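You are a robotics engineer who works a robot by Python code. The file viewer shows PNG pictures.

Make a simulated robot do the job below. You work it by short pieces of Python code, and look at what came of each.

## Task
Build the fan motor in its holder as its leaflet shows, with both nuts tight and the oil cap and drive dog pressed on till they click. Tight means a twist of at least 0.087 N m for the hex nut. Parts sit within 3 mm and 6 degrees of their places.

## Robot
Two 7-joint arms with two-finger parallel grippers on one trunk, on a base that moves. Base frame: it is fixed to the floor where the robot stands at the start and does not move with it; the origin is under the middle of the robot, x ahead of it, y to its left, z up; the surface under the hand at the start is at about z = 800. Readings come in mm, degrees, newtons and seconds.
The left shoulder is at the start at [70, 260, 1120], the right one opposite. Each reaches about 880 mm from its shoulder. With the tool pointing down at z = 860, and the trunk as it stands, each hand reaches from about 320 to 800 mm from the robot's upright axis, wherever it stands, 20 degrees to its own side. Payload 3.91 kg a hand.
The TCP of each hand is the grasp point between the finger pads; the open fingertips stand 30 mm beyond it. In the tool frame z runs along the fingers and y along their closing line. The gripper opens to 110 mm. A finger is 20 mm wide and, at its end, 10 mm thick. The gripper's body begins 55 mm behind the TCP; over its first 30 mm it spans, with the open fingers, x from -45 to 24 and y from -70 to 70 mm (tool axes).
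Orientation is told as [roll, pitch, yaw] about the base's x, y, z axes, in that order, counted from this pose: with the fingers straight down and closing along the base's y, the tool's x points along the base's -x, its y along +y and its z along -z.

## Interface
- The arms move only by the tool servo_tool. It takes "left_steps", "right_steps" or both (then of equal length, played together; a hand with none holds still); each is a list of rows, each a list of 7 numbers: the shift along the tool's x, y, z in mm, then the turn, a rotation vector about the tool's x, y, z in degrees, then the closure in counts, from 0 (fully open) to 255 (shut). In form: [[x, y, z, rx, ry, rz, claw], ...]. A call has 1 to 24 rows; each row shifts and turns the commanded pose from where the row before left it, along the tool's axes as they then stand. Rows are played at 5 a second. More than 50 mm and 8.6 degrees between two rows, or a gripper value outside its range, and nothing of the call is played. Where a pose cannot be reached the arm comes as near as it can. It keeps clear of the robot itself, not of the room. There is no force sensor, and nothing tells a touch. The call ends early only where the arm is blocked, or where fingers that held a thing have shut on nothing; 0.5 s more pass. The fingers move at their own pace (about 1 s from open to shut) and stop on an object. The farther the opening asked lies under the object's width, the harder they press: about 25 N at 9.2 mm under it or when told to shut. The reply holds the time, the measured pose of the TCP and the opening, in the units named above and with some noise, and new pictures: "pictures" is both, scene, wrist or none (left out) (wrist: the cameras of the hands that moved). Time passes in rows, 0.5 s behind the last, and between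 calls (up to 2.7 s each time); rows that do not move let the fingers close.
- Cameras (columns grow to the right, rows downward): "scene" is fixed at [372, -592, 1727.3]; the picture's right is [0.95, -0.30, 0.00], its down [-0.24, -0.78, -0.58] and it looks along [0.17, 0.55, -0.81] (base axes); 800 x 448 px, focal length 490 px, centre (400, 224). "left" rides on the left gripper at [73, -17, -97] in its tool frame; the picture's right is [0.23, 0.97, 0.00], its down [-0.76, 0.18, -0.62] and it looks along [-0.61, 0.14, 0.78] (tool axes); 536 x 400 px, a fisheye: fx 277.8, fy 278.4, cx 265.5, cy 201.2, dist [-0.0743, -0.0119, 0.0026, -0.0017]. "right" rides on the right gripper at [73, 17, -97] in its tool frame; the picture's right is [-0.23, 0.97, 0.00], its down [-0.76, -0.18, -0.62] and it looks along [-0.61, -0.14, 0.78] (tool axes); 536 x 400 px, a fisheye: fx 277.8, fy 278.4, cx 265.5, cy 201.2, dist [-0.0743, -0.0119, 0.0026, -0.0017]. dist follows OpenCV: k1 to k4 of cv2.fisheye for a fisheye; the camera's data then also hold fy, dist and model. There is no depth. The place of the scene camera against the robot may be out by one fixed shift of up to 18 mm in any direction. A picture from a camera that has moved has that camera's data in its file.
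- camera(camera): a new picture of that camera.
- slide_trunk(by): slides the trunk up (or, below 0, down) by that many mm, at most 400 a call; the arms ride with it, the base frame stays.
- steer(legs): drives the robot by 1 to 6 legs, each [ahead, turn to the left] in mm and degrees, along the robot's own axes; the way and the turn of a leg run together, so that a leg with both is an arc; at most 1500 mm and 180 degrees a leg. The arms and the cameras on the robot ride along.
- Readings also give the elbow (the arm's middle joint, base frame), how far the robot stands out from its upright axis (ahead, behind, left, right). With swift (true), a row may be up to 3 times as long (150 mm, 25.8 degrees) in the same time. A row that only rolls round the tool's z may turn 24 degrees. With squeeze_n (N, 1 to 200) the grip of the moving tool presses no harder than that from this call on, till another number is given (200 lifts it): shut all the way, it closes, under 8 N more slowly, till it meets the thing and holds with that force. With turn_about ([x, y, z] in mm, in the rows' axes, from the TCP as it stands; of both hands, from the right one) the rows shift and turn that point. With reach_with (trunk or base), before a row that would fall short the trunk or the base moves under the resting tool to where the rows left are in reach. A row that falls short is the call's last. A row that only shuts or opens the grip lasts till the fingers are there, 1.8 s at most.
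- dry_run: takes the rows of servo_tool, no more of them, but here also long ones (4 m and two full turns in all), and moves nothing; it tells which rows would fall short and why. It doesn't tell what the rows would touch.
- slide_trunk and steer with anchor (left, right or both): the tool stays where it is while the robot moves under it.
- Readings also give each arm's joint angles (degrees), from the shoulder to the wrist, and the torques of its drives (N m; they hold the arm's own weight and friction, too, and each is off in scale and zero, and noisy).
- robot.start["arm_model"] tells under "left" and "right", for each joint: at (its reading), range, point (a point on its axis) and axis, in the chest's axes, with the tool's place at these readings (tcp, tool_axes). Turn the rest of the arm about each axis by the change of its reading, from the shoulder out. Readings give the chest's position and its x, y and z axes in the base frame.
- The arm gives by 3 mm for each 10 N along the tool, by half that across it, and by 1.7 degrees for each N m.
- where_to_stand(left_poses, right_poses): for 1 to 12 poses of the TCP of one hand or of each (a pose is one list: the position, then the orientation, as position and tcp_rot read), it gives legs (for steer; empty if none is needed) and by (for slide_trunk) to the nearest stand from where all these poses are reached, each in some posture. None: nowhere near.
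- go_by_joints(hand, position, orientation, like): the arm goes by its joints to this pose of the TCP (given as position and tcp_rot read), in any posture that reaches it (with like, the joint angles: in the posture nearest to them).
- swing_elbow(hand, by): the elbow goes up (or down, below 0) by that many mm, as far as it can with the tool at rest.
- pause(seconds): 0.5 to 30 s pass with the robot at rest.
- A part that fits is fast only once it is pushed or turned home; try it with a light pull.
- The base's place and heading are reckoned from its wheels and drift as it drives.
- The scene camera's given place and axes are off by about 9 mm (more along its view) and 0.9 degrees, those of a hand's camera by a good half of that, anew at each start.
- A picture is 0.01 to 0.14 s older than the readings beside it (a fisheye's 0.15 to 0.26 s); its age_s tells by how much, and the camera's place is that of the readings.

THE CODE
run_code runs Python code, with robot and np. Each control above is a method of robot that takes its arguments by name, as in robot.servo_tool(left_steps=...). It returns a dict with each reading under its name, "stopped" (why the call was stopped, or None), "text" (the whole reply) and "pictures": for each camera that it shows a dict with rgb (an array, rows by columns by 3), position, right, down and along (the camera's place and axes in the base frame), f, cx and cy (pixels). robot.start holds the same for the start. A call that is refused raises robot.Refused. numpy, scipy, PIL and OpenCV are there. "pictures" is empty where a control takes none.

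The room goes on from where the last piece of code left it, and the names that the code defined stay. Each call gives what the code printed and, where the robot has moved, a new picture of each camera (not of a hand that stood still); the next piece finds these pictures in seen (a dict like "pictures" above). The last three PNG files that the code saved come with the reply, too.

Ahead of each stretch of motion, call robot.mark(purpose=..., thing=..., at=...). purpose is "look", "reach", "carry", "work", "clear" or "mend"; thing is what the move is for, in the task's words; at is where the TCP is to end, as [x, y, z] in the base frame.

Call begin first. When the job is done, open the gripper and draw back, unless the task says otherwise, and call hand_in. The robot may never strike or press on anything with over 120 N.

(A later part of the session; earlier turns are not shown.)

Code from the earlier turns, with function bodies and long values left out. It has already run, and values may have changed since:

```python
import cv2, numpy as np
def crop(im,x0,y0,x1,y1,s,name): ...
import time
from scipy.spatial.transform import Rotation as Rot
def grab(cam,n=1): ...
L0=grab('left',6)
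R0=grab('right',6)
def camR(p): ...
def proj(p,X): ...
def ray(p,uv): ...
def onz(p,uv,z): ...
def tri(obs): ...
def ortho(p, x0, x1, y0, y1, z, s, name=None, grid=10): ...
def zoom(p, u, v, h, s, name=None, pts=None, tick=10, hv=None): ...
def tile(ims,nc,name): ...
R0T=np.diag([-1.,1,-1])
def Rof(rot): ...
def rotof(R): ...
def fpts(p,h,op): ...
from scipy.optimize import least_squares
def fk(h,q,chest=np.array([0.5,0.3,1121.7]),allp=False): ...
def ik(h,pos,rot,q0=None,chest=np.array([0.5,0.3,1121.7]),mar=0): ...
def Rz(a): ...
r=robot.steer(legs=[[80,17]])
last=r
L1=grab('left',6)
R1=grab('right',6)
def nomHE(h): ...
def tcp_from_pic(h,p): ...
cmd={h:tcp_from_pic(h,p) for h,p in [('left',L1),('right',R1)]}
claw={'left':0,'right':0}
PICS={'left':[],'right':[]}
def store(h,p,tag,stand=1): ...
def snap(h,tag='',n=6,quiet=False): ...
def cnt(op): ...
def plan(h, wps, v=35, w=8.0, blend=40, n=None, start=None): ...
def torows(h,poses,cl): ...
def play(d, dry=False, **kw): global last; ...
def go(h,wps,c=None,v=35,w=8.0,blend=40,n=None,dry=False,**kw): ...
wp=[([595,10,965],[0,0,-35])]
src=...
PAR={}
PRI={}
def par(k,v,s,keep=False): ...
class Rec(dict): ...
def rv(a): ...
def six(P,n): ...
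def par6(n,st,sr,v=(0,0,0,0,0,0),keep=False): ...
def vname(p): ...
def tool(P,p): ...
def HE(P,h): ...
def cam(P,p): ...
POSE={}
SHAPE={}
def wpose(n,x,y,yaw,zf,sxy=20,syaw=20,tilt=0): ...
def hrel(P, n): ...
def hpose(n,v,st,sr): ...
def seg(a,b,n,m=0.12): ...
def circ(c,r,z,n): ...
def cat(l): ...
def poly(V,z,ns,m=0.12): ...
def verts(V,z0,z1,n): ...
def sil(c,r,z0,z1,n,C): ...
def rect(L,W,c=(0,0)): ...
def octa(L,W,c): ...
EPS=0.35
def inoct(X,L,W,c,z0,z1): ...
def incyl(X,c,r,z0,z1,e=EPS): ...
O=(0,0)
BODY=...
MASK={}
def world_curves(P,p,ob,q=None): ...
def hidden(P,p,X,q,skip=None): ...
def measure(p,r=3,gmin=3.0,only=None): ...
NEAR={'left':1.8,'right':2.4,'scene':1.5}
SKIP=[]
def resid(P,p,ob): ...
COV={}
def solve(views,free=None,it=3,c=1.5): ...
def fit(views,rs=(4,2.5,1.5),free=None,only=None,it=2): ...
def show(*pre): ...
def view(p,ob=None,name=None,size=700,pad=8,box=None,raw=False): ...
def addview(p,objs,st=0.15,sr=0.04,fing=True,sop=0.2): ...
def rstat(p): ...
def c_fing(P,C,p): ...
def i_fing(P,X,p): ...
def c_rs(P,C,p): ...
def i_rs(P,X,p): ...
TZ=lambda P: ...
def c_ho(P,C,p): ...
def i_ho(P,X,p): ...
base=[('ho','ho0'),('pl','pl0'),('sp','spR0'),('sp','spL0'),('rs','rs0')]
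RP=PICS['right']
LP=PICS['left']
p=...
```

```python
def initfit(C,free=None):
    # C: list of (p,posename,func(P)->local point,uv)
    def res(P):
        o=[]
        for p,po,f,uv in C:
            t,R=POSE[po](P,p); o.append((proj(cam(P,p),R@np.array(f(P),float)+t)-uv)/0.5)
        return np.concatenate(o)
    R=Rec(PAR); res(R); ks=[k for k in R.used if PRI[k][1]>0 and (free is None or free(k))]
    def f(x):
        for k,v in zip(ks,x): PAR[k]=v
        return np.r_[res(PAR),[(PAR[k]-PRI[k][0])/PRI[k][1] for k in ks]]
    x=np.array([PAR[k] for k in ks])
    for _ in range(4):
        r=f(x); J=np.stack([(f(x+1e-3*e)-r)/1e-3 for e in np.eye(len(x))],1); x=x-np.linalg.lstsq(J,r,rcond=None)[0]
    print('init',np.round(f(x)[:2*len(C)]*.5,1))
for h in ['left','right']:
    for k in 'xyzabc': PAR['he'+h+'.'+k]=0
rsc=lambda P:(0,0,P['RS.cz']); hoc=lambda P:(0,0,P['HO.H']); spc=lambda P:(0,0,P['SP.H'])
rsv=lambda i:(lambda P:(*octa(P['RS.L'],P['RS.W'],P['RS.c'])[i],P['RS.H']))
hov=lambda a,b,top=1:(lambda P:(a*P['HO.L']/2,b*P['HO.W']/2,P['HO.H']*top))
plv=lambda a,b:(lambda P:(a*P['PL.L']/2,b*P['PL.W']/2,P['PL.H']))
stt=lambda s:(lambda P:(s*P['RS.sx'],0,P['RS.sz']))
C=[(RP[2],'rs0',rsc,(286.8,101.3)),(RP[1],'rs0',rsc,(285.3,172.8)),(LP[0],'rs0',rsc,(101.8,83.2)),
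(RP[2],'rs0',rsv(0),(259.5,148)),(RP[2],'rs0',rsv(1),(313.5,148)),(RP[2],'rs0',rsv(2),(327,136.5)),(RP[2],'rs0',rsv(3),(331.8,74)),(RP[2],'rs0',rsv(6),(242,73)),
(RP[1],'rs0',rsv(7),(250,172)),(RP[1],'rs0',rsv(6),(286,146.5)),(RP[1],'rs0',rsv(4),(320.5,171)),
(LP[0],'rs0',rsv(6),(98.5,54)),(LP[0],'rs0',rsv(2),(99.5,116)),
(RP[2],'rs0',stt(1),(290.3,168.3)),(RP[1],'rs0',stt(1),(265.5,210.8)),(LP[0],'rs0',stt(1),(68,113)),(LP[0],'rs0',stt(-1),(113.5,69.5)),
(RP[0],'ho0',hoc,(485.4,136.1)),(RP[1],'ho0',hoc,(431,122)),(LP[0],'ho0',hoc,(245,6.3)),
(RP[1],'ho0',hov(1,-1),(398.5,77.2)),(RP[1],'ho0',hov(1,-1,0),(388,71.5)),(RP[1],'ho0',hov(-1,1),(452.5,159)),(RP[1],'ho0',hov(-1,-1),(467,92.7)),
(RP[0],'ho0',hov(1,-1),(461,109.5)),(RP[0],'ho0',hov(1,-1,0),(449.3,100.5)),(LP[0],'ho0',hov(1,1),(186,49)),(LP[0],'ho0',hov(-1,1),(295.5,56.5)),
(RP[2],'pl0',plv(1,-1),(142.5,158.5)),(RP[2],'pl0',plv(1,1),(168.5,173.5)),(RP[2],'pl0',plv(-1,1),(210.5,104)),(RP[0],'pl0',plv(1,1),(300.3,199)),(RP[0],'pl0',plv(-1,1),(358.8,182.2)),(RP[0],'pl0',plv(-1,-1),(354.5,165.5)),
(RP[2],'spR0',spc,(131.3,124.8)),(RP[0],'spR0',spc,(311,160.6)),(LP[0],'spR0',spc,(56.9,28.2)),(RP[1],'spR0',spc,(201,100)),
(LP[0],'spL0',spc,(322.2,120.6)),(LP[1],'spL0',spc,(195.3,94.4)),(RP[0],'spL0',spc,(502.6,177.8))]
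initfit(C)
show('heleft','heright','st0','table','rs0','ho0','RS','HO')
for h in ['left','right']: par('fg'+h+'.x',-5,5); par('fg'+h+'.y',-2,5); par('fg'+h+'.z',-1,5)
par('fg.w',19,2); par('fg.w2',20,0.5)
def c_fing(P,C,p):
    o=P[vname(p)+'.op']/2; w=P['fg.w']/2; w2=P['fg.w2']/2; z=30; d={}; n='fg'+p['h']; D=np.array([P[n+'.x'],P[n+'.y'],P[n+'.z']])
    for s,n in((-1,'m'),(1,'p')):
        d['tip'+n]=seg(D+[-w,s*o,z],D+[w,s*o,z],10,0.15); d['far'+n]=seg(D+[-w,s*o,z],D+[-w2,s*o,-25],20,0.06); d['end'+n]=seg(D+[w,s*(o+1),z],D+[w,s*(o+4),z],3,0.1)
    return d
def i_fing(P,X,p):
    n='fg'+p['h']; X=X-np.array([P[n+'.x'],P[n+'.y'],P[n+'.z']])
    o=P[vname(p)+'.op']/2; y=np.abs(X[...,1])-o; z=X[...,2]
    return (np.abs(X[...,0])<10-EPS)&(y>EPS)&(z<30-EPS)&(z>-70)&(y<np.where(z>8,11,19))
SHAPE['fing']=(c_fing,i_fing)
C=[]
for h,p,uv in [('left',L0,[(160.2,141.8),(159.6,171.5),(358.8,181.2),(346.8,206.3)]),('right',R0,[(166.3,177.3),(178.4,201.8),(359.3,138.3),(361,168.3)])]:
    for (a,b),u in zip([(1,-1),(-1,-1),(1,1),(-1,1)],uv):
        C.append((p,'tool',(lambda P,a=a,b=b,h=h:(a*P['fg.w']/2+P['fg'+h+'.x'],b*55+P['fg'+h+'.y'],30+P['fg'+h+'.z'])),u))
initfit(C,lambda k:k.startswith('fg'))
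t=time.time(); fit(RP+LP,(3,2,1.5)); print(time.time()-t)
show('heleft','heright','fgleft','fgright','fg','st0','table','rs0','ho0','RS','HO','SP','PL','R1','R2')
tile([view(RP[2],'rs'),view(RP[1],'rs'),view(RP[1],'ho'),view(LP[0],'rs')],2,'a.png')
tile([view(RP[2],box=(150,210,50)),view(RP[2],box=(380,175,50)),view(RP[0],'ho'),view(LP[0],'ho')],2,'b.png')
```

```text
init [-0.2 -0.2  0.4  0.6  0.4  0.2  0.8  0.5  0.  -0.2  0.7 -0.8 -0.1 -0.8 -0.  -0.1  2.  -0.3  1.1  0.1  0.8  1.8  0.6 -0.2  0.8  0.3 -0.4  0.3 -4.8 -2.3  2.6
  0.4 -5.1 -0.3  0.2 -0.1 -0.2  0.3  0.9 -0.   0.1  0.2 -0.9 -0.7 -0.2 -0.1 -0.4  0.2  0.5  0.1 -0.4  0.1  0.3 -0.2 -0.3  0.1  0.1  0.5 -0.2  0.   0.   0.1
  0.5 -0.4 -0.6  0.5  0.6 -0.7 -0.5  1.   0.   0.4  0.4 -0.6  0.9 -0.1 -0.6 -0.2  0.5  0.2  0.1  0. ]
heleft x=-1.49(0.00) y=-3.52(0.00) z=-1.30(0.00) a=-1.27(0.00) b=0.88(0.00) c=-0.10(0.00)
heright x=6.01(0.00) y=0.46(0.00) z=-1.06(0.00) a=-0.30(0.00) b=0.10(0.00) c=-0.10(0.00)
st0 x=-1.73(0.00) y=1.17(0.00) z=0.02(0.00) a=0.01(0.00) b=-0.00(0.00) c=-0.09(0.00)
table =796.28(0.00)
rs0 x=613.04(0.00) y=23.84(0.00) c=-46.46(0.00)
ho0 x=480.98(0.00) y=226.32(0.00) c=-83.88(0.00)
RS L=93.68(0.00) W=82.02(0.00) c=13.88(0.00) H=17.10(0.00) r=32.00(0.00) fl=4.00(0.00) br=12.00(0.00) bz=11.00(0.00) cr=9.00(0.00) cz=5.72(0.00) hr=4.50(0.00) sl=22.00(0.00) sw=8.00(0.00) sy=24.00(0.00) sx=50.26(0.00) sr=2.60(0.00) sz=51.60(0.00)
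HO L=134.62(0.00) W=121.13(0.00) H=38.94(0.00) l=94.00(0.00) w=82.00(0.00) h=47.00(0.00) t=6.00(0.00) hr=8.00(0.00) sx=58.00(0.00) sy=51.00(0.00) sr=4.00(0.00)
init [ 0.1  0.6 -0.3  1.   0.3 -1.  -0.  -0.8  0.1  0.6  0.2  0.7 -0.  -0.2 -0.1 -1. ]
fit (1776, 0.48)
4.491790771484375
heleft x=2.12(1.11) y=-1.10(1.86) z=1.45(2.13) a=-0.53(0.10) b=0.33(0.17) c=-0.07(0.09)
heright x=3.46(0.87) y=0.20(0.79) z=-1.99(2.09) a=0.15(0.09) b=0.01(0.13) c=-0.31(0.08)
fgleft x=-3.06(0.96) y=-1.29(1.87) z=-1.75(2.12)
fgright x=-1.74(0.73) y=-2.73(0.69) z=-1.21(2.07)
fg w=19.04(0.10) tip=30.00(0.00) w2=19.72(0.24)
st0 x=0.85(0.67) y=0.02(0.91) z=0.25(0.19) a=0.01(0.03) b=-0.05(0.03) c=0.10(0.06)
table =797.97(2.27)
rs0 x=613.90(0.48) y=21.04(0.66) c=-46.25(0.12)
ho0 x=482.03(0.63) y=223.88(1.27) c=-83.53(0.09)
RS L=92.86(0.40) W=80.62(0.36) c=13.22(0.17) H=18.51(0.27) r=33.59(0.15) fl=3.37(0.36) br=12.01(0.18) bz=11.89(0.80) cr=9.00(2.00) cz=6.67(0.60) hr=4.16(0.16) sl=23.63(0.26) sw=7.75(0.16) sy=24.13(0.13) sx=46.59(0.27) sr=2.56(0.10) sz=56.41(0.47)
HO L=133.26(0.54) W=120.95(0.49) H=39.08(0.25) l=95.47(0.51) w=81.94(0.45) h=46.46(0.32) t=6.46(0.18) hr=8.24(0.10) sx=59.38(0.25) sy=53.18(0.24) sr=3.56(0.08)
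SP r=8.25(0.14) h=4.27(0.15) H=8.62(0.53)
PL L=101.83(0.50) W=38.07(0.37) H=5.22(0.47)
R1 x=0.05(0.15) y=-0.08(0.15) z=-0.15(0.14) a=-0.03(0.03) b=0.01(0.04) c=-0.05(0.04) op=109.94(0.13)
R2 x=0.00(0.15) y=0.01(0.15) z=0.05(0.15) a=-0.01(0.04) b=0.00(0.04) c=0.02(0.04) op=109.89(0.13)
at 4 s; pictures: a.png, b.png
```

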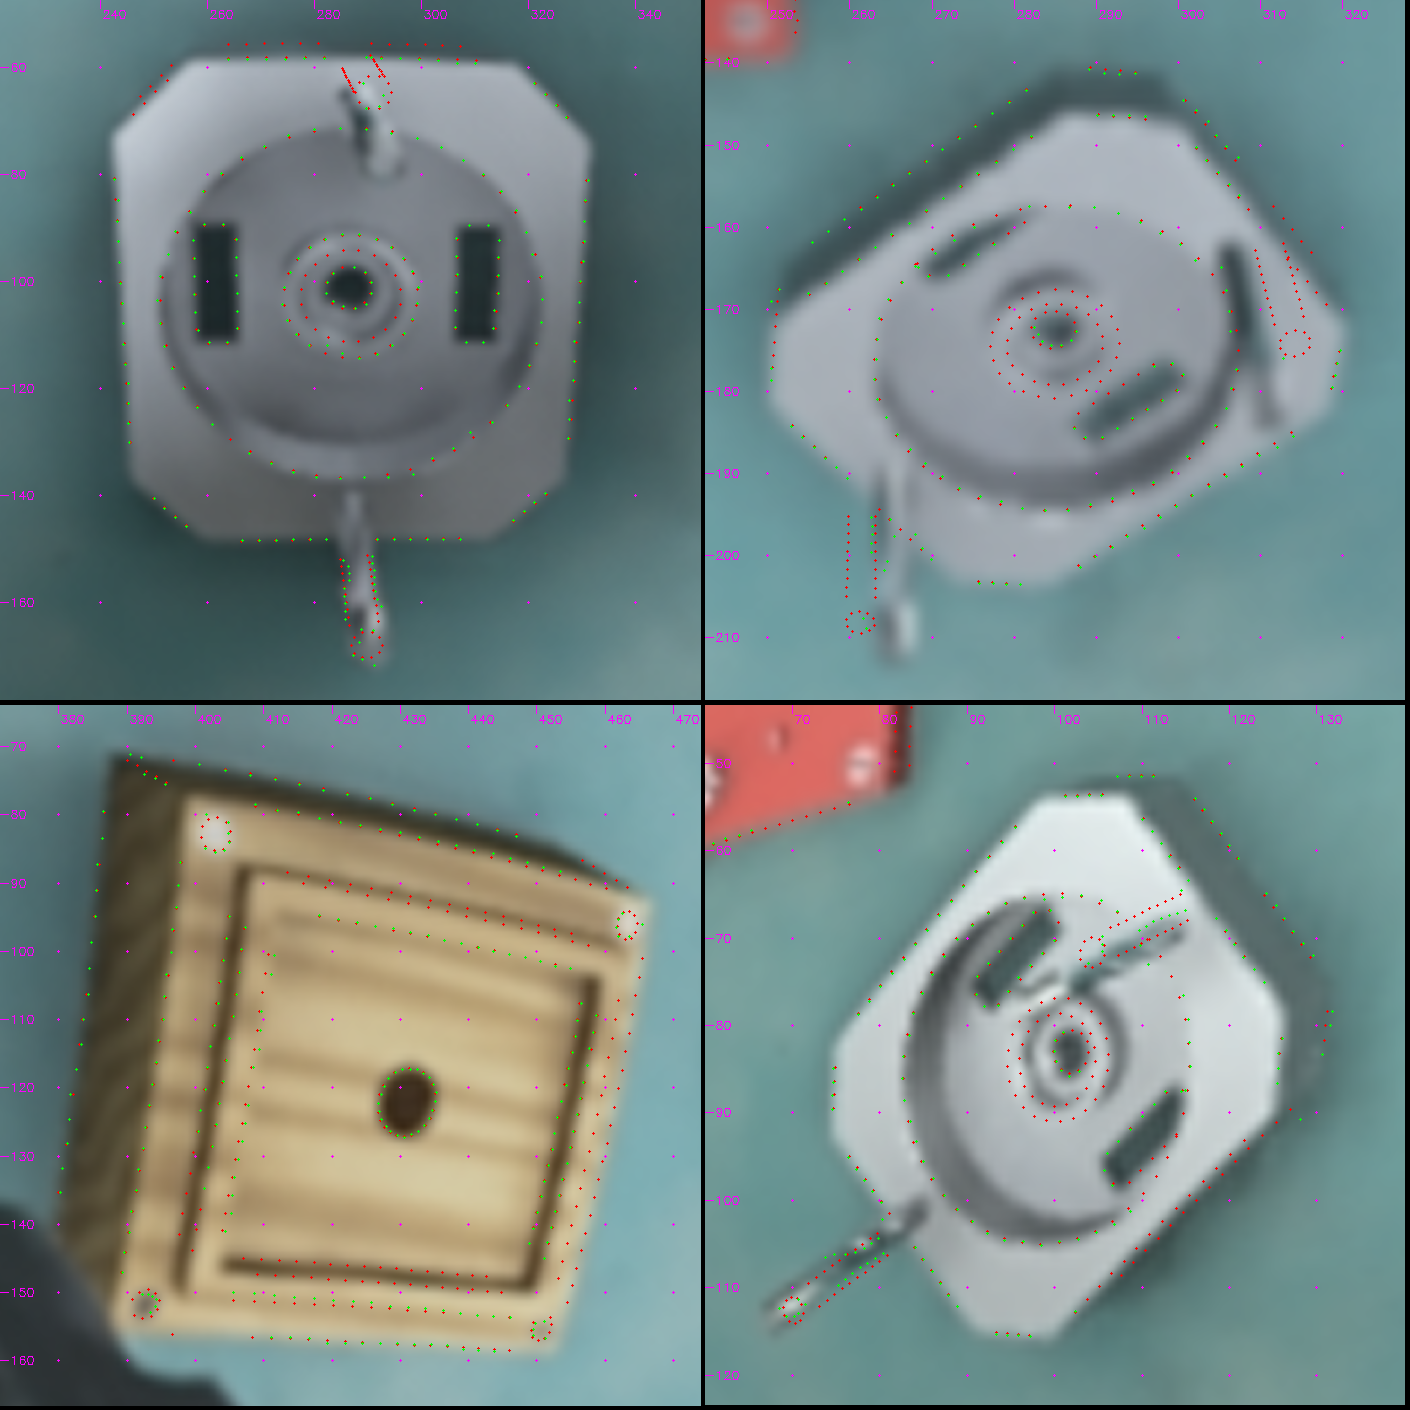

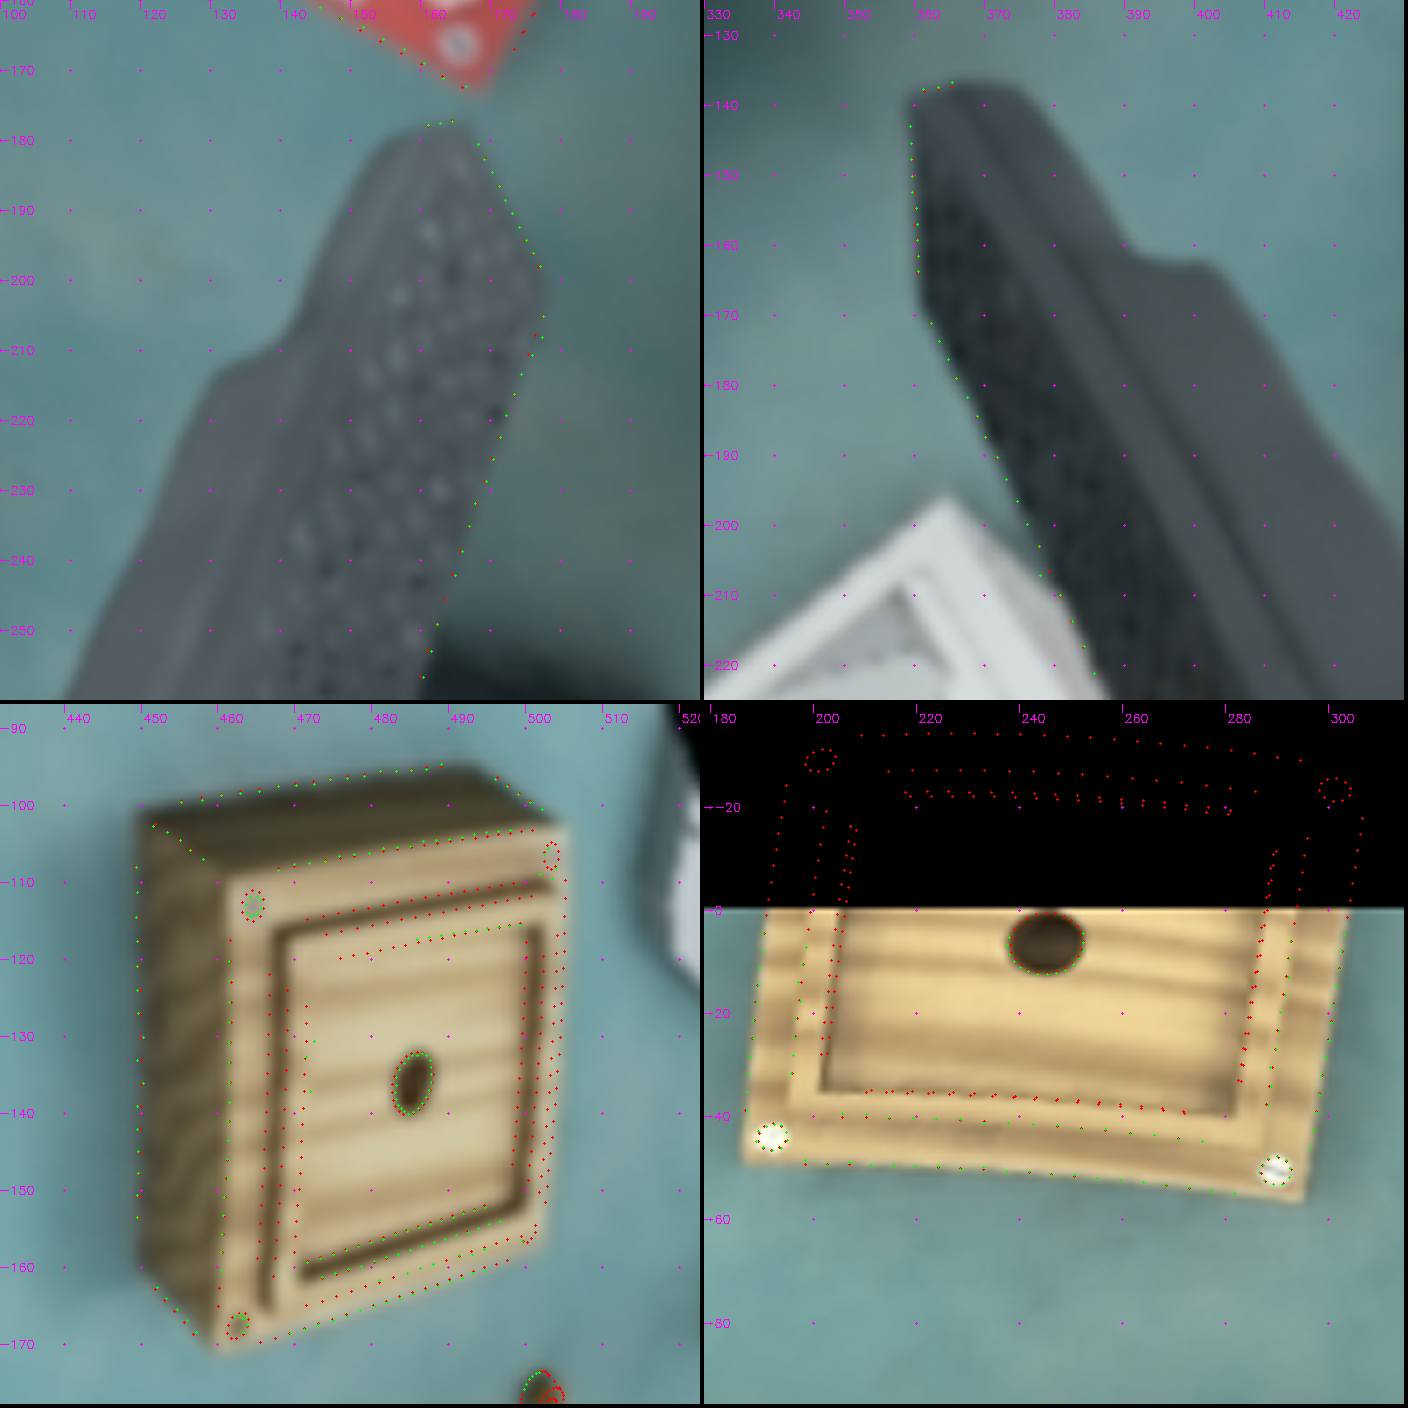

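```python
PAR['RS.sx']=39.5; PAR['RS.sz']=73; PAR['RS.bz']=9; PAR['RS.cz']=6
initfit([(RP[2],'rs0',stt(1),(290.3,168.3)),(RP[1],'rs0',stt(1),(265.5,210.8)),(LP[0],'rs0',stt(1),(68,113)),(RP[1],'rs0',stt(-1),(311,183)),(RP[2],'rs0',stt(-1),(293,77.5))],lambda k:k in('RS.sx','RS.sz'))
fit(RP+LP,(2,1.5))
show('heleft','heright','fgleft','fgright','fg','table','rs0','RS')
for h in ['left','right']:
    for k in 'xyz': par('fg'+h+'.'+k,0,0.3,keep=True)
fit(RP+LP,(2,1.5))
show('heleft','heright','fgleft','fgright','fg','st0','table','rs0','ho0','RS','HO','SP','PL','R1','R2','fright','cxright','cyright','kright')
```

```text
init [ 0.9 -0.2 -0.1  0.5 -0.1 -0.2 -0.2 -0.4 -0.3  0.1]
fit (1859, 0.48)
heleft x=3.28(1.08) y=-0.69(1.84) z=1.66(2.13) a=-0.55(0.10) b=0.12(0.16) c=-0.04(0.09)
heright x=3.79(0.84) y=0.67(0.77) z=-2.24(2.08) a=0.15(0.09) b=0.00(0.13) c=-0.31(0.08)
fgleft x=-2.28(0.94) y=-0.86(1.85) z=-1.86(2.12)
fgright x=-1.40(0.71) y=-2.37(0.68) z=-1.52(2.07)
fg w=19.08(0.10) tip=30.00(0.00) w2=19.59(0.24)
table =797.53(2.27)
rs0 x=613.89(0.47) y=21.33(0.65) c=-46.57(0.11)
RS L=93.15(0.39) W=80.81(0.36) c=13.30(0.16) H=18.57(0.26) r=33.71(0.15) fl=3.48(0.35) br=12.00(2.00) bz=11.00(3.00) cr=9.00(2.00) cz=6.70(0.55) hr=4.20(0.15) sl=23.68(0.26) sw=7.75(0.16) sy=24.17(0.13) sx=38.86(0.20) sr=2.24(0.07) sz=70.48(0.45)
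fit (1877, 0.47)
heleft x=6.11(0.43) y=0.07(0.38) z=4.19(0.45) a=-0.64(0.10) b=-0.29(0.15) c=-0.11(0.08)
heright x=5.58(0.37) y=2.72(0.34) z=-0.40(0.39) a=0.22(0.08) b=-0.26(0.11) c=-0.27(0.08)
fgleft x=-0.21(0.28) y=0.15(0.29) z=-0.05(0.29)
fgright x=-0.12(0.25) y=-0.55(0.25) z=0.01(0.29)
fg w=19.07(0.10) tip=30.00(0.00) w2=19.09(0.22)
st0 x=0.01(0.48) y=0.54(0.74) z=0.24(0.18) a=0.01(0.03) b=-0.05(0.02) c=0.02(0.06)
table =795.36(0.61)
rs0 x=614.26(0.32) y=22.81(0.27) c=-46.47(0.11)
ho0 x=481.61(0.39) y=226.06(0.38) c=-83.52(0.08)
RS L=93.53(0.21) W=81.05(0.20) c=13.37(0.15) H=18.49(0.26) r=33.82(0.08) fl=3.43(0.36) br=12.08(0.19) bz=11.90(0.87) cr=9.00(2.00) cz=6.59(0.53) hr=4.21(0.15) sl=23.81(0.24) sw=7.83(0.16) sy=24.24(0.09) sx=39.14(0.15) sr=2.15(0.07) sz=70.66(0.41)
HO L=133.30(0.25) W=121.43(0.25) H=39.16(0.24) l=95.72(0.37) w=82.51(0.34) h=46.62(0.30) t=6.30(0.18) hr=8.26(0.10) sx=59.45(0.15) sy=53.42(0.15) sr=3.59(0.08)
SP r=8.27(0.13) h=4.29(0.14) H=8.68(0.48)
PL L=102.16(0.40) W=37.78(0.32) H=5.57(0.44)
R1 x=0.14(0.14) y=-0.03(0.14) z=-0.14(0.14) a=-0.04(0.03) b=-0.02(0.04) c=-0.04(0.03) op=109.91(0.12)
R2 x=-0.12(0.15) y=-0.06(0.14) z=0.03(0.14) a=-0.03(0.04) b=0.03(0.04) c=0.04(0.04) op=109.85(0.13)
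fright =-0.02(0.12)
cxright =0.09(0.44)
cyright =0.31(0.40)
kright =-0.09(0.08)
at 4 s; pictures: none, as the robot has not moved
```

```python
robot.mark(purpose='reach',thing='rear end shield',at=[614,23,835])
go('right',[([614,22.6,868],[0,0,-46.5])],c=cnt(100)); p=snap('right','above rs')
addview(p,base); fit([p],(3,2),free=lambda k:k.startswith('R3.')); fit(RP+LP,(2,1.5))
show('heright','fgright','fg','table','rs0','ho0','RS','SP','R2','R3')
view(p,'rs','a.png',1100)
```

```text
right 5 rows; pos [614.9, 21.2, 866.0] [0.0, 0.2, -46.3] op 99.8 q [106.8, 18.4, -115.3, 102.7, -67.0, 11.5, -123.5] chest 1120.2 t 5.6
R3 above rs tcp [614.07  22.09 867.65] [ -0.13   0.31 -46.17] | err [ 0.07 -0.51 -0.35] [0.13 0.31 0.33] op 99.8
fit (271, 2.02)
fit (2133, 0.54)
heright x=5.67(0.33) y=2.18(0.32) z=-0.69(0.37) a=0.14(0.08) b=-0.22(0.10) c=-0.33(0.07)
fgright x=-0.02(0.23) y=-0.69(0.24) z=0.01(0.29)
fg w=19.11(0.09) tip=30.00(0.00) w2=19.25(0.20)
table =796.27(0.48)
rs0 x=613.61(0.26) y=23.12(0.24) c=-46.38(0.09)
ho0 x=481.02(0.35) y=225.79(0.34) c=-83.47(0.08)
RS L=93.10(0.18) W=81.02(0.18) c=13.26(0.14) H=17.96(0.23) r=33.76(0.07) fl=2.68(0.32) br=11.91(0.12) bz=11.41(0.41) cr=9.47(0.17) cz=5.91(0.46) hr=4.29(0.13) sl=23.83(0.20) sw=7.90(0.16) sy=24.26(0.09) sx=38.82(0.12) sr=2.03(0.06) sz=70.00(0.31)
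SP r=8.11(0.13) h=4.31(0.13) H=8.82(0.37)
R2 x=-0.36(0.12) y=-0.00(0.12) z=0.18(0.13) a=-0.05(0.04) b=0.11(0.03) c=0.03(0.04) op=109.84(0.12)
R3 x=0.15(0.13) y=-0.02(0.13) z=-0.15(0.14) a=0.05(0.04) b=-0.09(0.04) c=0.00(0.04) op=99.86(0.11)
at 6 s; pictures: scene, right, a.png
```

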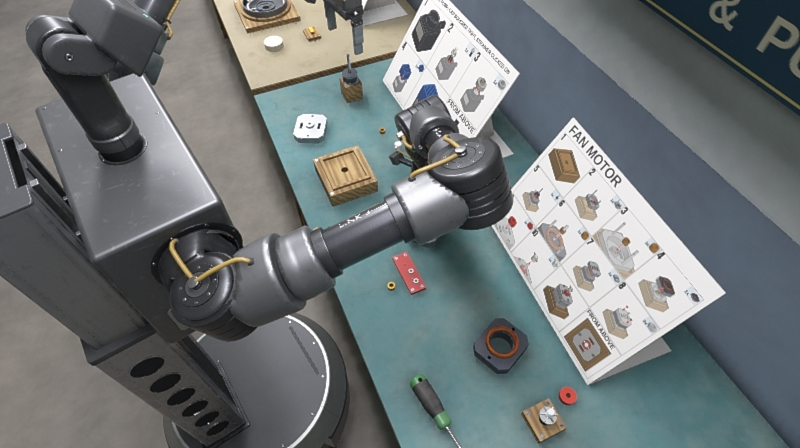

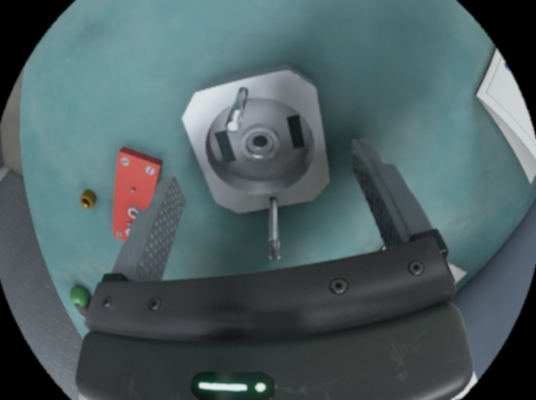

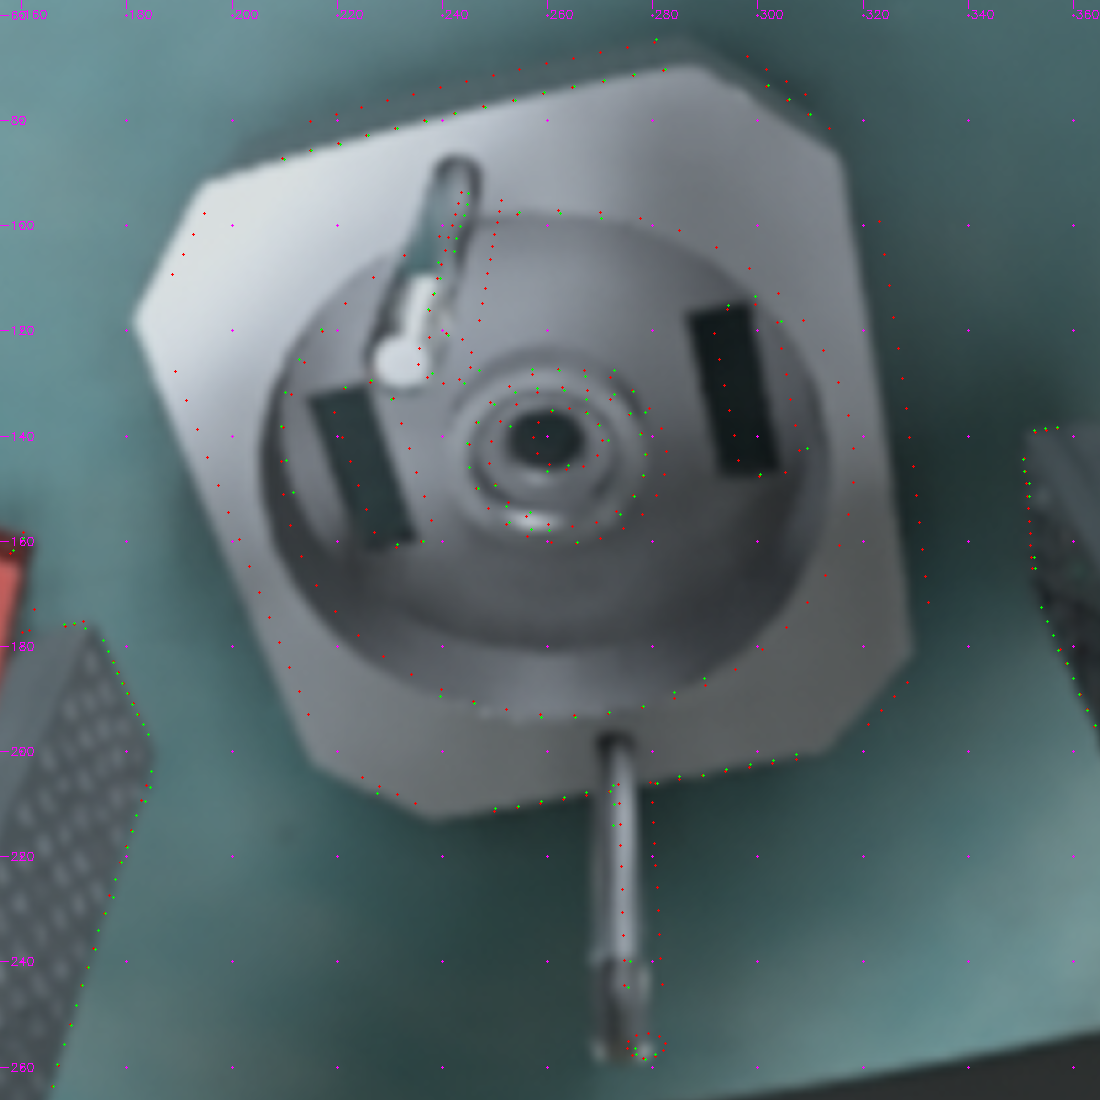

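```python
for p in RP+LP: par6(vname(p),1.0,0.2,keep=True)
p=RP[3]
initfit([(p,'rs0',rsc,(259.5,141)),(p,'rs0',rsv(0),(237.5,213)),(p,'rs0',rsv(1),(313,200)),(p,'rs0',rsv(2),(329.7,181)),(p,'rs0',rsv(6),(181.3,118))],lambda k:k in ('R3.x','R3.y'))
PAR['RS.sr']=2.5
fit([p],(3,2),free=lambda k:k.startswith('R3.')); fit(RP+LP,(2,1.5))
show('heright','heleft','fgright','fg','table','rs0','ho0','RS','SP','st0','R0','R1','R2','R3')
view(p,['rs','pl','spR0'],'a.png',1300)
sv=dict(PAR)
for p in RP+LP: par6(vname(p),0.15,0.04,keep=True)
for k in 'xy': par('fgright.'+k,0,5,keep=True)
print(solve(RP+LP,it=5))
show('heright','fgright','fg','table','rs0','ho0','RS','SP','st0','R0','R1','R2','R3','fright','cxright','cyright','kright')
```

```text
init [ 0.5 -0.   0.3  0.1 -0.2  0.3 -0.1  0.8 -0.1 -0.9]
fit (399, 0.77)
fit (2327, 0.47)
heright x=5.16(0.40) y=2.97(0.36) z=-0.87(0.41) a=0.15(0.09) b=0.04(0.14) c=-0.30(0.08)
heleft x=5.26(0.45) y=0.11(0.41) z=3.52(0.47) a=-0.60(0.10) b=0.18(0.17) c=-0.10(0.09)
fgright x=0.05(0.29) y=-0.11(0.29) z=-0.01(0.29)
fg w=19.11(0.09) tip=30.00(0.00) w2=19.67(0.24)
table =796.35(0.96)
rs0 x=611.66(0.70) y=22.85(0.63) c=-46.30(0.12)
ho0 x=480.29(0.70) y=225.37(0.68) c=-83.62(0.12)
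RS L=92.56(0.29) W=80.62(0.25) c=13.16(0.11) H=18.39(0.21) r=33.69(0.11) fl=3.09(0.27) br=12.04(0.10) bz=11.48(0.32) cr=9.48(0.12) cz=6.03(0.35) hr=4.31(0.10) sl=23.70(0.19) sw=7.89(0.10) sy=24.21(0.09) sx=38.47(0.15) sr=2.53(0.04) sz=70.90(0.33)
SP r=8.06(0.11) h=4.33(0.16) H=9.14(0.26)
st0 x=-0.02(1.13) y=-0.03(1.55) z=0.05(0.20) a=0.00(0.03) b=-0.01(0.03) c=0.02(0.14)
R0 x=-0.17(0.86) y=0.04(0.86) z=0.79(0.73) a=0.08(0.11) b=-0.07(0.13) c=0.08(0.12) op=109.87(0.12)
R1 x=0.86(0.71) y=-0.32(0.69) z=-0.77(0.57) a=0.05(0.10) b=0.04(0.12) c=-0.08(0.11) op=109.92(0.11)
R2 x=-1.77(0.61) y=-0.76(0.60) z=-0.11(0.55) a=-0.21(0.12) b=0.14(0.12) c=0.39(0.11) op=109.85(0.12)
R3 x=0.48(0.63) y=1.06(0.58) z=0.25(0.61) a=-0.13(0.11) b=0.22(0.10) c=-0.18(0.11) op=99.88(0.11)
(2327, 0.5)
heright x=5.75(0.44) y=3.39(0.47) z=-0.57(0.37) a=0.22(0.08) b=-0.08(0.11) c=-0.27(0.07)
fgright x=0.59(0.36) y=-0.16(0.39) z=-0.08(0.28)
fg w=19.13(0.09) tip=30.00(0.00) w2=19.47(0.21)
table =795.93(0.46)
rs0 x=611.92(0.34) y=22.67(0.34) c=-46.37(0.08)
ho0 x=479.86(0.43) y=225.44(0.43) c=-83.57(0.08)
RS L=92.81(0.18) W=80.70(0.16) c=13.15(0.10) H=18.58(0.20) r=33.74(0.07) fl=3.41(0.26) br=12.04(0.10) bz=11.65(0.30) cr=9.50(0.11) cz=6.21(0.34) hr=4.33(0.10) sl=23.76(0.18) sw=7.90(0.10) sy=24.21(0.07) sx=38.49(0.10) sr=2.60(0.04) sz=71.31(0.27)
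SP r=8.11(0.10) h=4.30(0.16) H=9.09(0.26)
st0 x=0.31(0.46) y=0.47(0.69) z=0.32(0.18) a=0.02(0.03) b=-0.07(0.02) c=0.05(0.06)
R0 x=-0.03(0.14) y=0.10(0.14) z=0.15(0.14) a=0.08(0.03) b=-0.03(0.04) c=0.03(0.03) op=109.87(0.12)
R1 x=0.11(0.14) y=0.11(0.14) z=-0.16(0.14) a=0.03(0.03) b=-0.00(0.04) c=-0.02(0.03) op=109.93(0.11)
R2 x=-0.85(0.12) y=-0.75(0.12) z=-0.11(0.13) a=-0.17(0.03) b=0.17(0.03) c=0.11(0.03) op=109.86(0.12)
R3 x=0.77(0.13) y=0.53(0.13) z=0.14(0.13) a=0.02(0.04) b=-0.04(0.04) c=-0.07(0.03) op=99.90(0.11)
fright =-0.12(0.11)
cxright =0.63(0.42)
cyright =0.26(0.39)
kright =-0.12(0.08)
at 6 s; pictures: a.png
```

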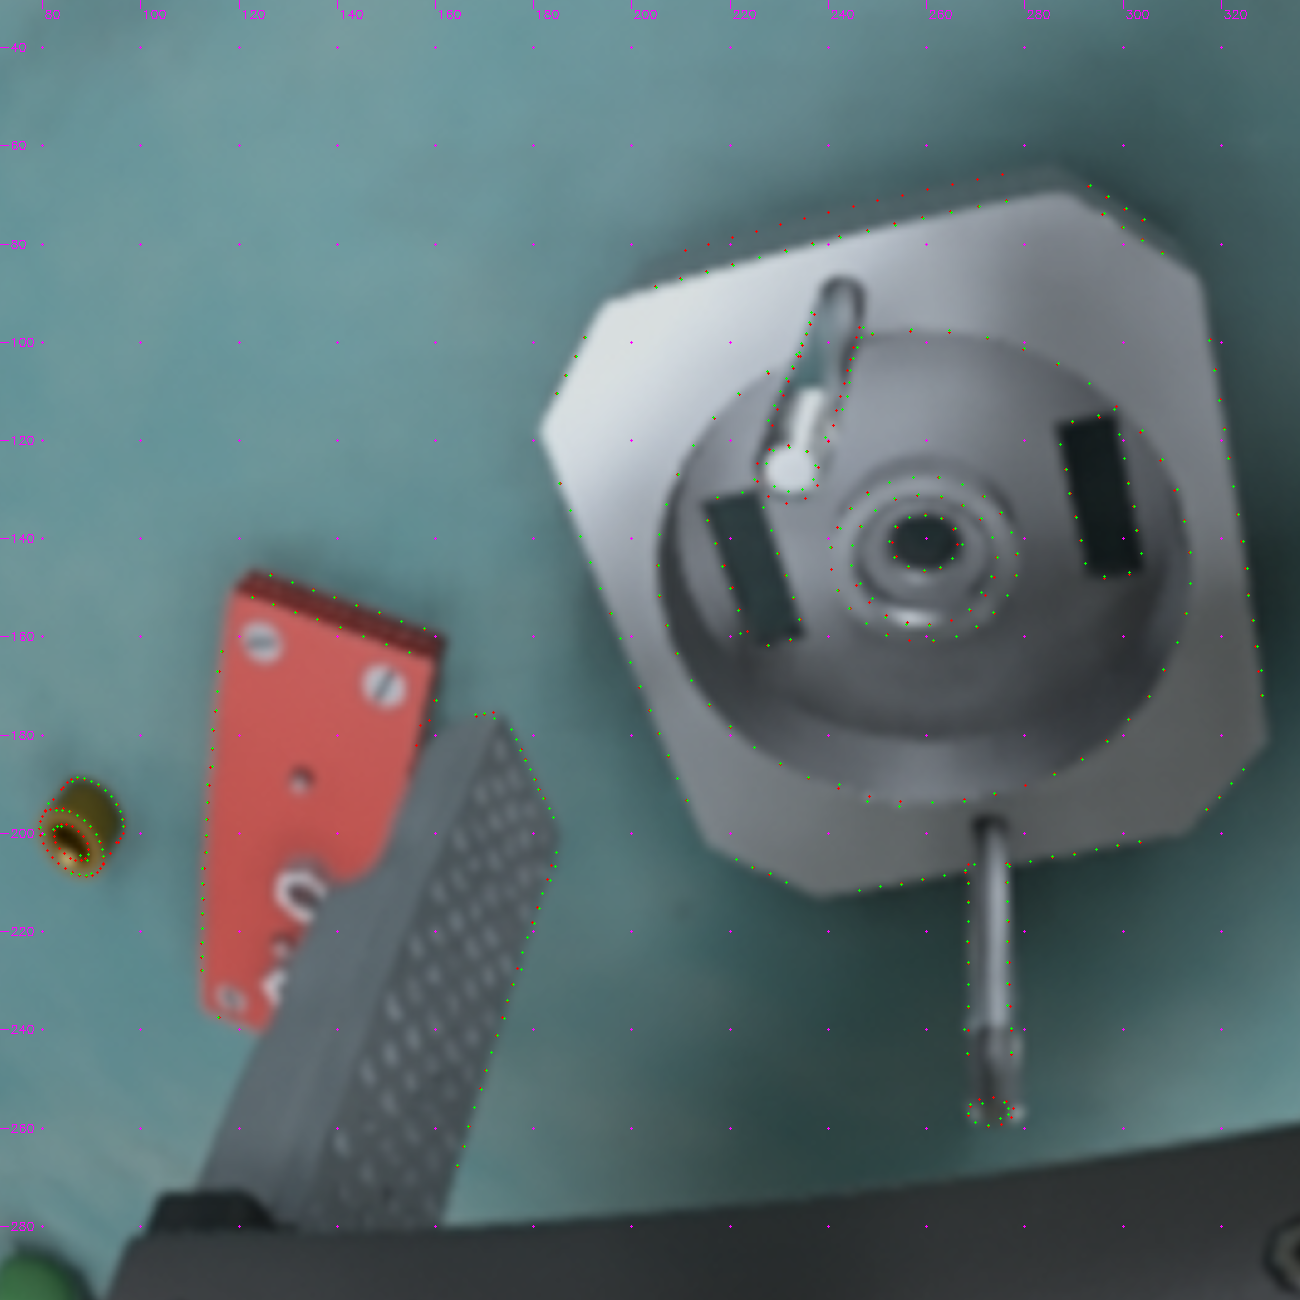

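```python
PAR.update(sv)
for k in 'xy': par('fgright.'+k,0,0.2,keep=True); par('fgleft.'+k,0,0.2,keep=True)
def renom(p,usecmd=True):
    h=p['h']; t,R=tcp_from_pic(h,p); t2=np.array(p['rd'][h+'_position']); R2=Rof(p['rd'][h+'_tcp_rot'])
    p['t']=(t+t2+p['cmd'][0])/3 if usecmd else (t+t2)/2
    p['R']=Rot.from_matrix([R,R2]).mean().as_matrix()
for p in RP+LP:
    old=p['t'].copy(); renom(p,p['stand']==1); par6(vname(p),0.7,0.12,keep=True)
    for k,d in zip('xyz',old-p['t']): PAR[vname(p)+'.'+k]+=d
print(solve(RP+LP,it=3)); fit(RP+LP,(1.5,))
show('heright','table','rs0','R1','R2','R3')
def true(p): return tool(PAR,p)
def aim(p,pos,rot):
    # commanded pose that brings the hand, as measured in picture p, to pos/rot
    t,R=true(p); ct,cR=p['cmd']; Rt=rot if np.shape(rot)==(3,3) else Rof(rot)
    return (np.array(pos,float)+ct-t, cR@R.T@Rt)
def shift_search(p,obs=None,rng=5):
    # coarse search of the view's shift by edge strength
    q=cam(PAR,p); im=cv2.GaussianBlur(p['rgb'].astype(np.float32),(0,0),0.8)
    gx=cv2.Sobel(im,cv2.CV_32F,1,0)/8; gy=cv2.Sobel(im,cv2.CV_32F,0,1)/8
    L=[world_curves(PAR,p,o,q) for o in obs]; X=np.vstack([l[0] for l in L]); T=np.vstack([l[1] for l in L])
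    uv=proj(q,X); ok=~hidden(PAR,p,X,q)&(uv[:,0]>6)&(uv[:,0]<530)&(uv[:,1]>6)&(uv[:,1]<394); X,T,uv=X[ok],T[ok],uv[ok]
    ok=MASK[p['h']][uv[:,1].astype(int),uv[:,0].astype(int)]>0; X,T,uv=X[ok],T[ok],uv[ok]
    tn=proj(q,X+0.1*T)-uv; tn/=np.linalg.norm(tn,axis=1,keepdims=True); best=(-1,None)
    for dx in np.arange(-rng,rng+.1,0.5):
        for dy in np.arange(-rng,rng+.1,0.5):
            u=proj(q,X+[dx,dy,0]).astype(np.float32)[None]
            g=np.linalg.norm(cv2.remap(gx,u[...,0],u[...,1],1)[0]*-tn[:,1:2]+cv2.remap(gy,u[...,0],u[...,1],1)[0]*tn[:,:1],axis=1)
            s=np.sqrt(g).mean()
            if s>best[0]: best=(s,np.array([dx,dy,0]))
    return best[1]
def look(h,tag,objs,held=None,usecmd=True,fing=True,n=6,sop=0.2,rng=4):
    p=snap(h,tag,n,quiet=True); renom(p,usecmd); addview(p,list(objs)+([held] if held else []),0.7,0.12,fing=fing,sop=sop); v=vname(p)
    d=shift_search(p,objs,rng); PAR[v+'.x']-=d[0]; PAR[v+'.y']-=d[1]
    fit([p],(2.5,2,1.5),free=lambda k:k.startswith(v+'.'),only=[o[1] for o in objs]+['tool'])
    t,R=true(p); print(v,tag,'true',t,rotof(R),'| -cmd',t-p['cmd'][0],np.degrees(Rot.from_matrix(R@p['cmd'][1].T).as_rotvec()),'op',p['op']); show(v)
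    return p
p=RP[3]; print(true(p)[0],rotof(true(p)[1]),p['cmd'][0])
tg=aim(p,[PAR['rs0.x'],PAR['rs0.y'],PAR['table']+9.3+30],[0,0,PAR['rs0.c']]); print(tg[0],rotof(tg[1]))
ps=plan('right',[tg],v=15)
play({'right':(ps+[ps[-1]],[cnt(96)]*len(ps)+[cnt(68)])})
p=look('right','grip rs',[o for o in base if o[0]!='rs'],sop=1)
def relinit(p,n,po,st=(2,2,1),sr=(1,1,2)):
    t,R=true(p); U=R@R0T; a,B=POSE[po](PAR,p); e=Rot.from_matrix(U.T@B).as_euler('XYZ',degrees=True)
    hpose(n,[*(U.T@(a-t)),*e],st,sr)
relinit(p,'rsH','rs0'); p['objs'].append(('rs','rsH'))
fit([p],(3,2,1.5),free=lambda k:k.startswith(('R4.','rsH.'))); show('rsH','R4')
view(p,['rs','pl'],'a.png',1200)
```

```text
(2327, 0.59)
fit (2331, 0.49)
heright x=4.99(0.31) y=2.95(0.27) z=-1.09(0.40) a=0.15(0.08) b=0.22(0.13) c=-0.32(0.08)
table =798.11(0.76)
rs0 x=611.33(0.52) y=23.24(0.46) c=-46.19(0.10)
R1 x=1.83(0.52) y=0.15(0.50) z=-0.96(0.44) a=0.02(0.08) b=-0.12(0.09) c=0.10(0.07) op=109.93(0.11)
R2 x=-0.62(0.44) y=-0.46(0.43) z=-0.09(0.42) a=-0.18(0.09) b=0.05(0.09) c=0.47(0.08) op=109.86(0.12)
R3 x=0.12(0.46) y=1.04(0.42) z=1.30(0.45) a=-0.15(0.08) b=0.21(0.08) c=-0.06(0.08) op=99.89(0.11)
[614.44  23.01 868.52] [ -0.32   0.3  -46.29] [614.   22.6 868. ]
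[610.89  22.83 836.89] [  0.32  -0.3  -46.4 ]
right 6 rows; pos [610.8, 22.0, 834.4] [0.3, -0.1, -46.3] op 80.0 q [103.4, 18.0, -116.4, 102.6, -65.5, 7.5, -123.3] chest 1120.2 t 7.6
fit (112, 0.5)
R4 grip rs true [611.35  22.9  835.04] [  0.3   -0.12 -46.34] | -cmd [ 0.46  0.07 -1.86] [0.12 0.14 0.06] op 80.0
R4 x=0.31(0.25) y=0.64(0.34) z=-0.51(0.44) a=0.03(0.10) b=-0.07(0.11) c=-0.03(0.09) op=79.87(0.11)
fit (324, 0.6)
rsH x=-0.33(0.06) y=-0.64(0.03) z=-36.48(0.08) a=-0.36(0.08) b=0.05(0.07) c=-0.11(0.07)
R4 x=0.31(0.25) y=0.64(0.33) z=-0.51(0.44) a=0.03(0.10) b=-0.06(0.11) c=-0.03(0.09) op=79.89(0.12)
at 8 s; pictures: scene, right, a.png
```

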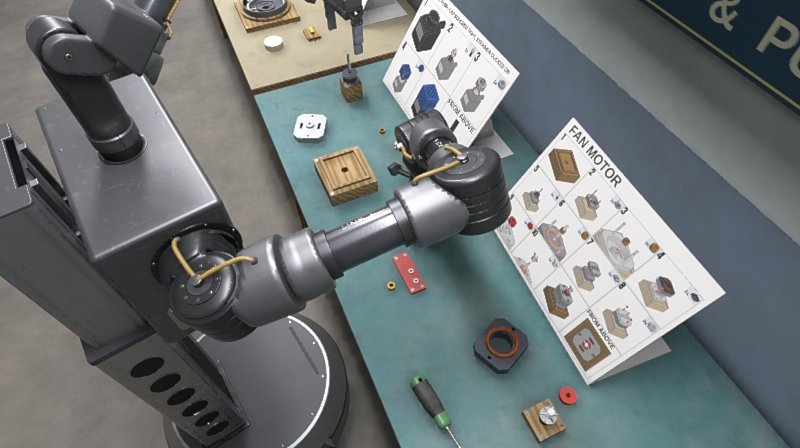

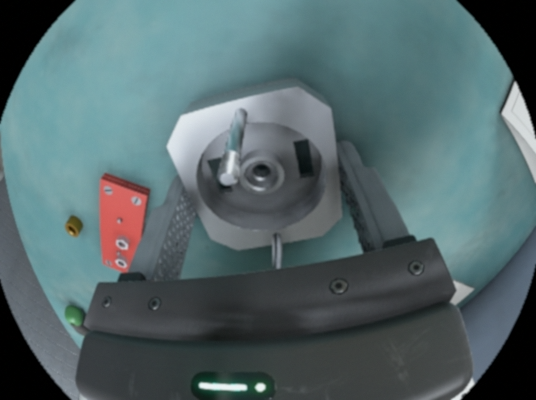

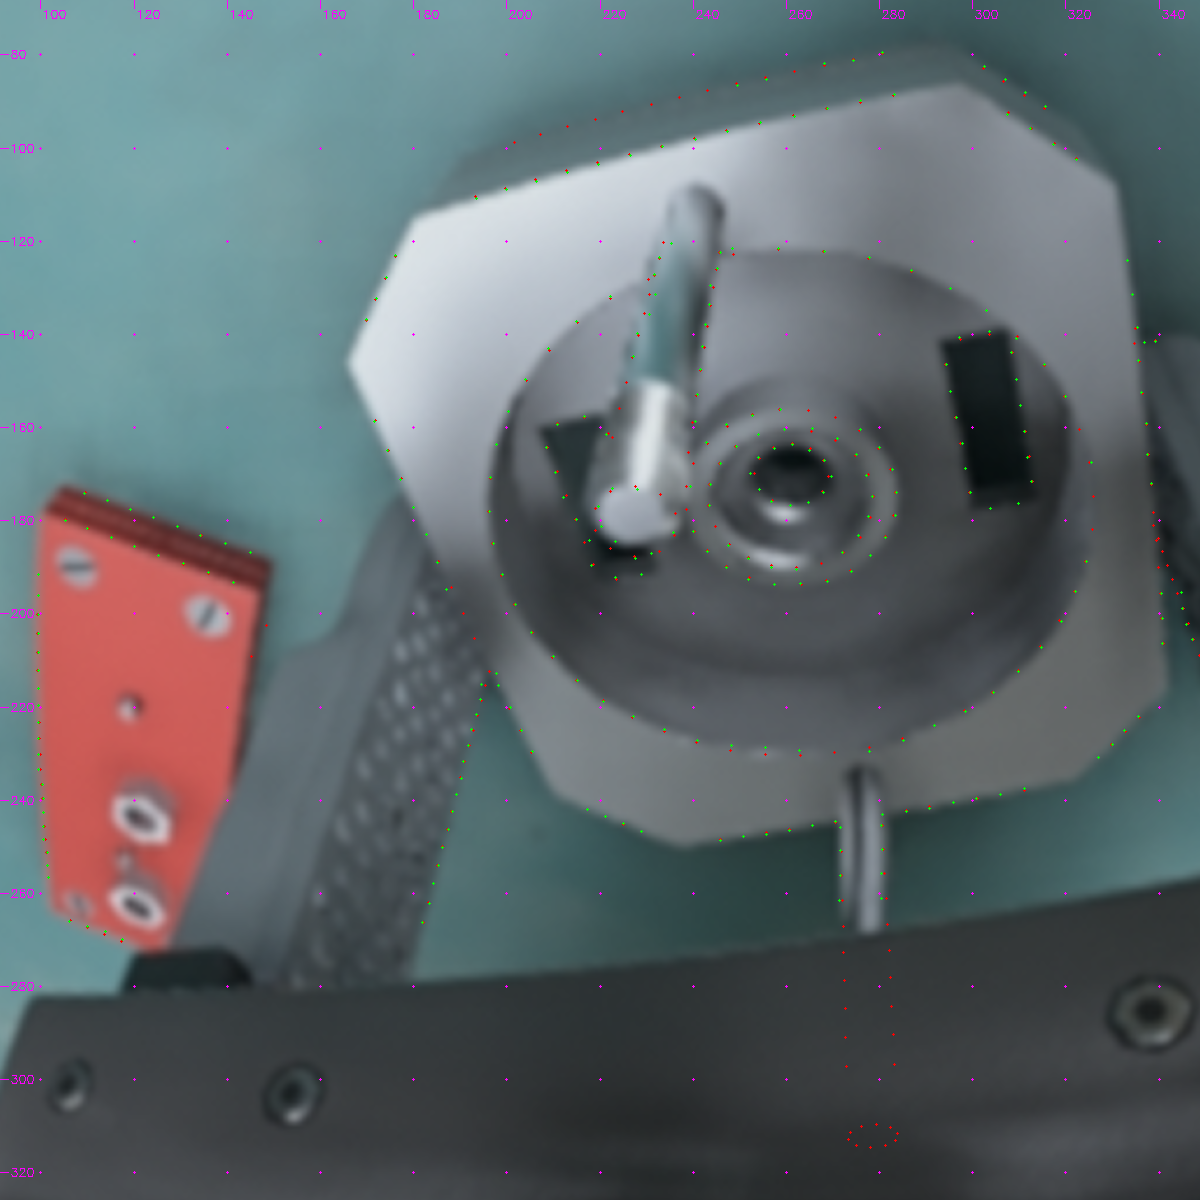

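```python
def tcp_for(n,pos,yaw,Rw=None):
    # true TCP pose that puts held part n at pos/yaw upright
    a,B=hrel(PAR,n); U=(Rz(yaw) if Rw is None else Rw)@B.T
    return np.array(pos,float)-U@a,U@R0T
HZ=lambda P:P['table']+P['HO.H']
t,R=tcp_for('rsH',[PAR['ho0.x'],PAR['ho0.y'],HZ(PAR)+24],PAR['ho0.c']); print(t,rotof(R))
c0=cmd['right']
robot.mark(purpose='carry',thing='rear end shield',at=[float(t[0]),float(t[1]),float(t[2]-23)])
go('right',[(c0[0]+[0,0,85],c0[1]),(t+[0,0,25],R),(t,R)],blend=[55,25])
bs=[o for o in base if o[0]!='rs']
p=look('right','rs over holder',bs,held=('rs','rsH'))
fit([p],(2,1.5),free=lambda k:k.startswith(('R5.','rsH.'))); show('rsH','R5')
view(p,['rs','ho'],'a.png',1200)
```

```text
[480.13 223.9  897.5 ] [  0.36  -0.05 -83.25]
STOPPED clock: 8.9
left_position: [549.6, 433.6, 1078.8]
left_tcp_rot: [0.0, 0.0, 17.1]
left_opening: 110.1
left_joint angles: [128.8, 23.1, -120.8, 80.4, -83.7, 36.8, 139.5]
left_joint torques: [21.46, -4.35, 7.64, -3.32, 0.16, -0.3, -0.07]
left_elbow: [308.2, 482.2, 1333.1]
right_position: [585.3, 59.9, 917.7]
right_tcp_rot: [0.1, -0.4, -52.9]
right_opening: 67.7
right_joint angles: [111.8, 13.4, -110.6, 104.2, -70.3, 16.6, -110.1]
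right_joint torques: [24.01, 2.27, 5.23, -2.93, 0.34, -0.17, -0.06]
right_elbow: [579.5, -170.1, 1249.8]
right joints allow a turn about the tool's z of: [280.0, -60.0]
trunk travel left (down, up): [-630.0, 310.0]
robot x, y, heading: [77.3, 13.2, 17.2]
stands out: [629.0, 284.0, 468.0, 384.0]
chest position: [78.3, 13.0, 1119.7]
chest axes: [[0.9559, 0.2935, -0.0002], [-0.2935, 0.9559, -0.0009], [-0.0001, 0.0009, 1.0]]
stopped in row 5 (right hand): the held thing left the tool; the commanded pose is now the measured one
right 12 rows; pos [585.3, 59.9, 917.7] [0.1, -0.4, -52.9] op 67.7 q [111.8, 13.4, -110.6, 104.2, -70.3, 16.6, -110.1] chest 1119.7 t 8.9
fit (38, 0.8)
R5 rs over holder true [550.26 114.49 911.37] [  0.08  -0.44 -52.95] | -cmd [  70.13 -109.4    13.87] [-0.48  0.11 30.3 ] op 67.7
R5 x=0.00(0.70) y=0.00(0.70) z=0.00(0.70) a=-0.00(0.12) b=-0.00(0.12) c=-0.00(0.12) op=68.11(0.08)
fit (85, 1.03)
rsH x=0.25(0.24) y=-0.76(0.14) z=-36.59(0.34) a=0.09(0.24) b=-0.07(0.19) c=-0.54(0.36)
R5 x=0.00(0.70) y=-0.00(0.70) z=0.00(0.70) a=0.00(0.12) b=-0.00(0.12) c=-0.00(0.12) op=68.09(0.08)
at 9 s; pictures: scene, right, a.png
```

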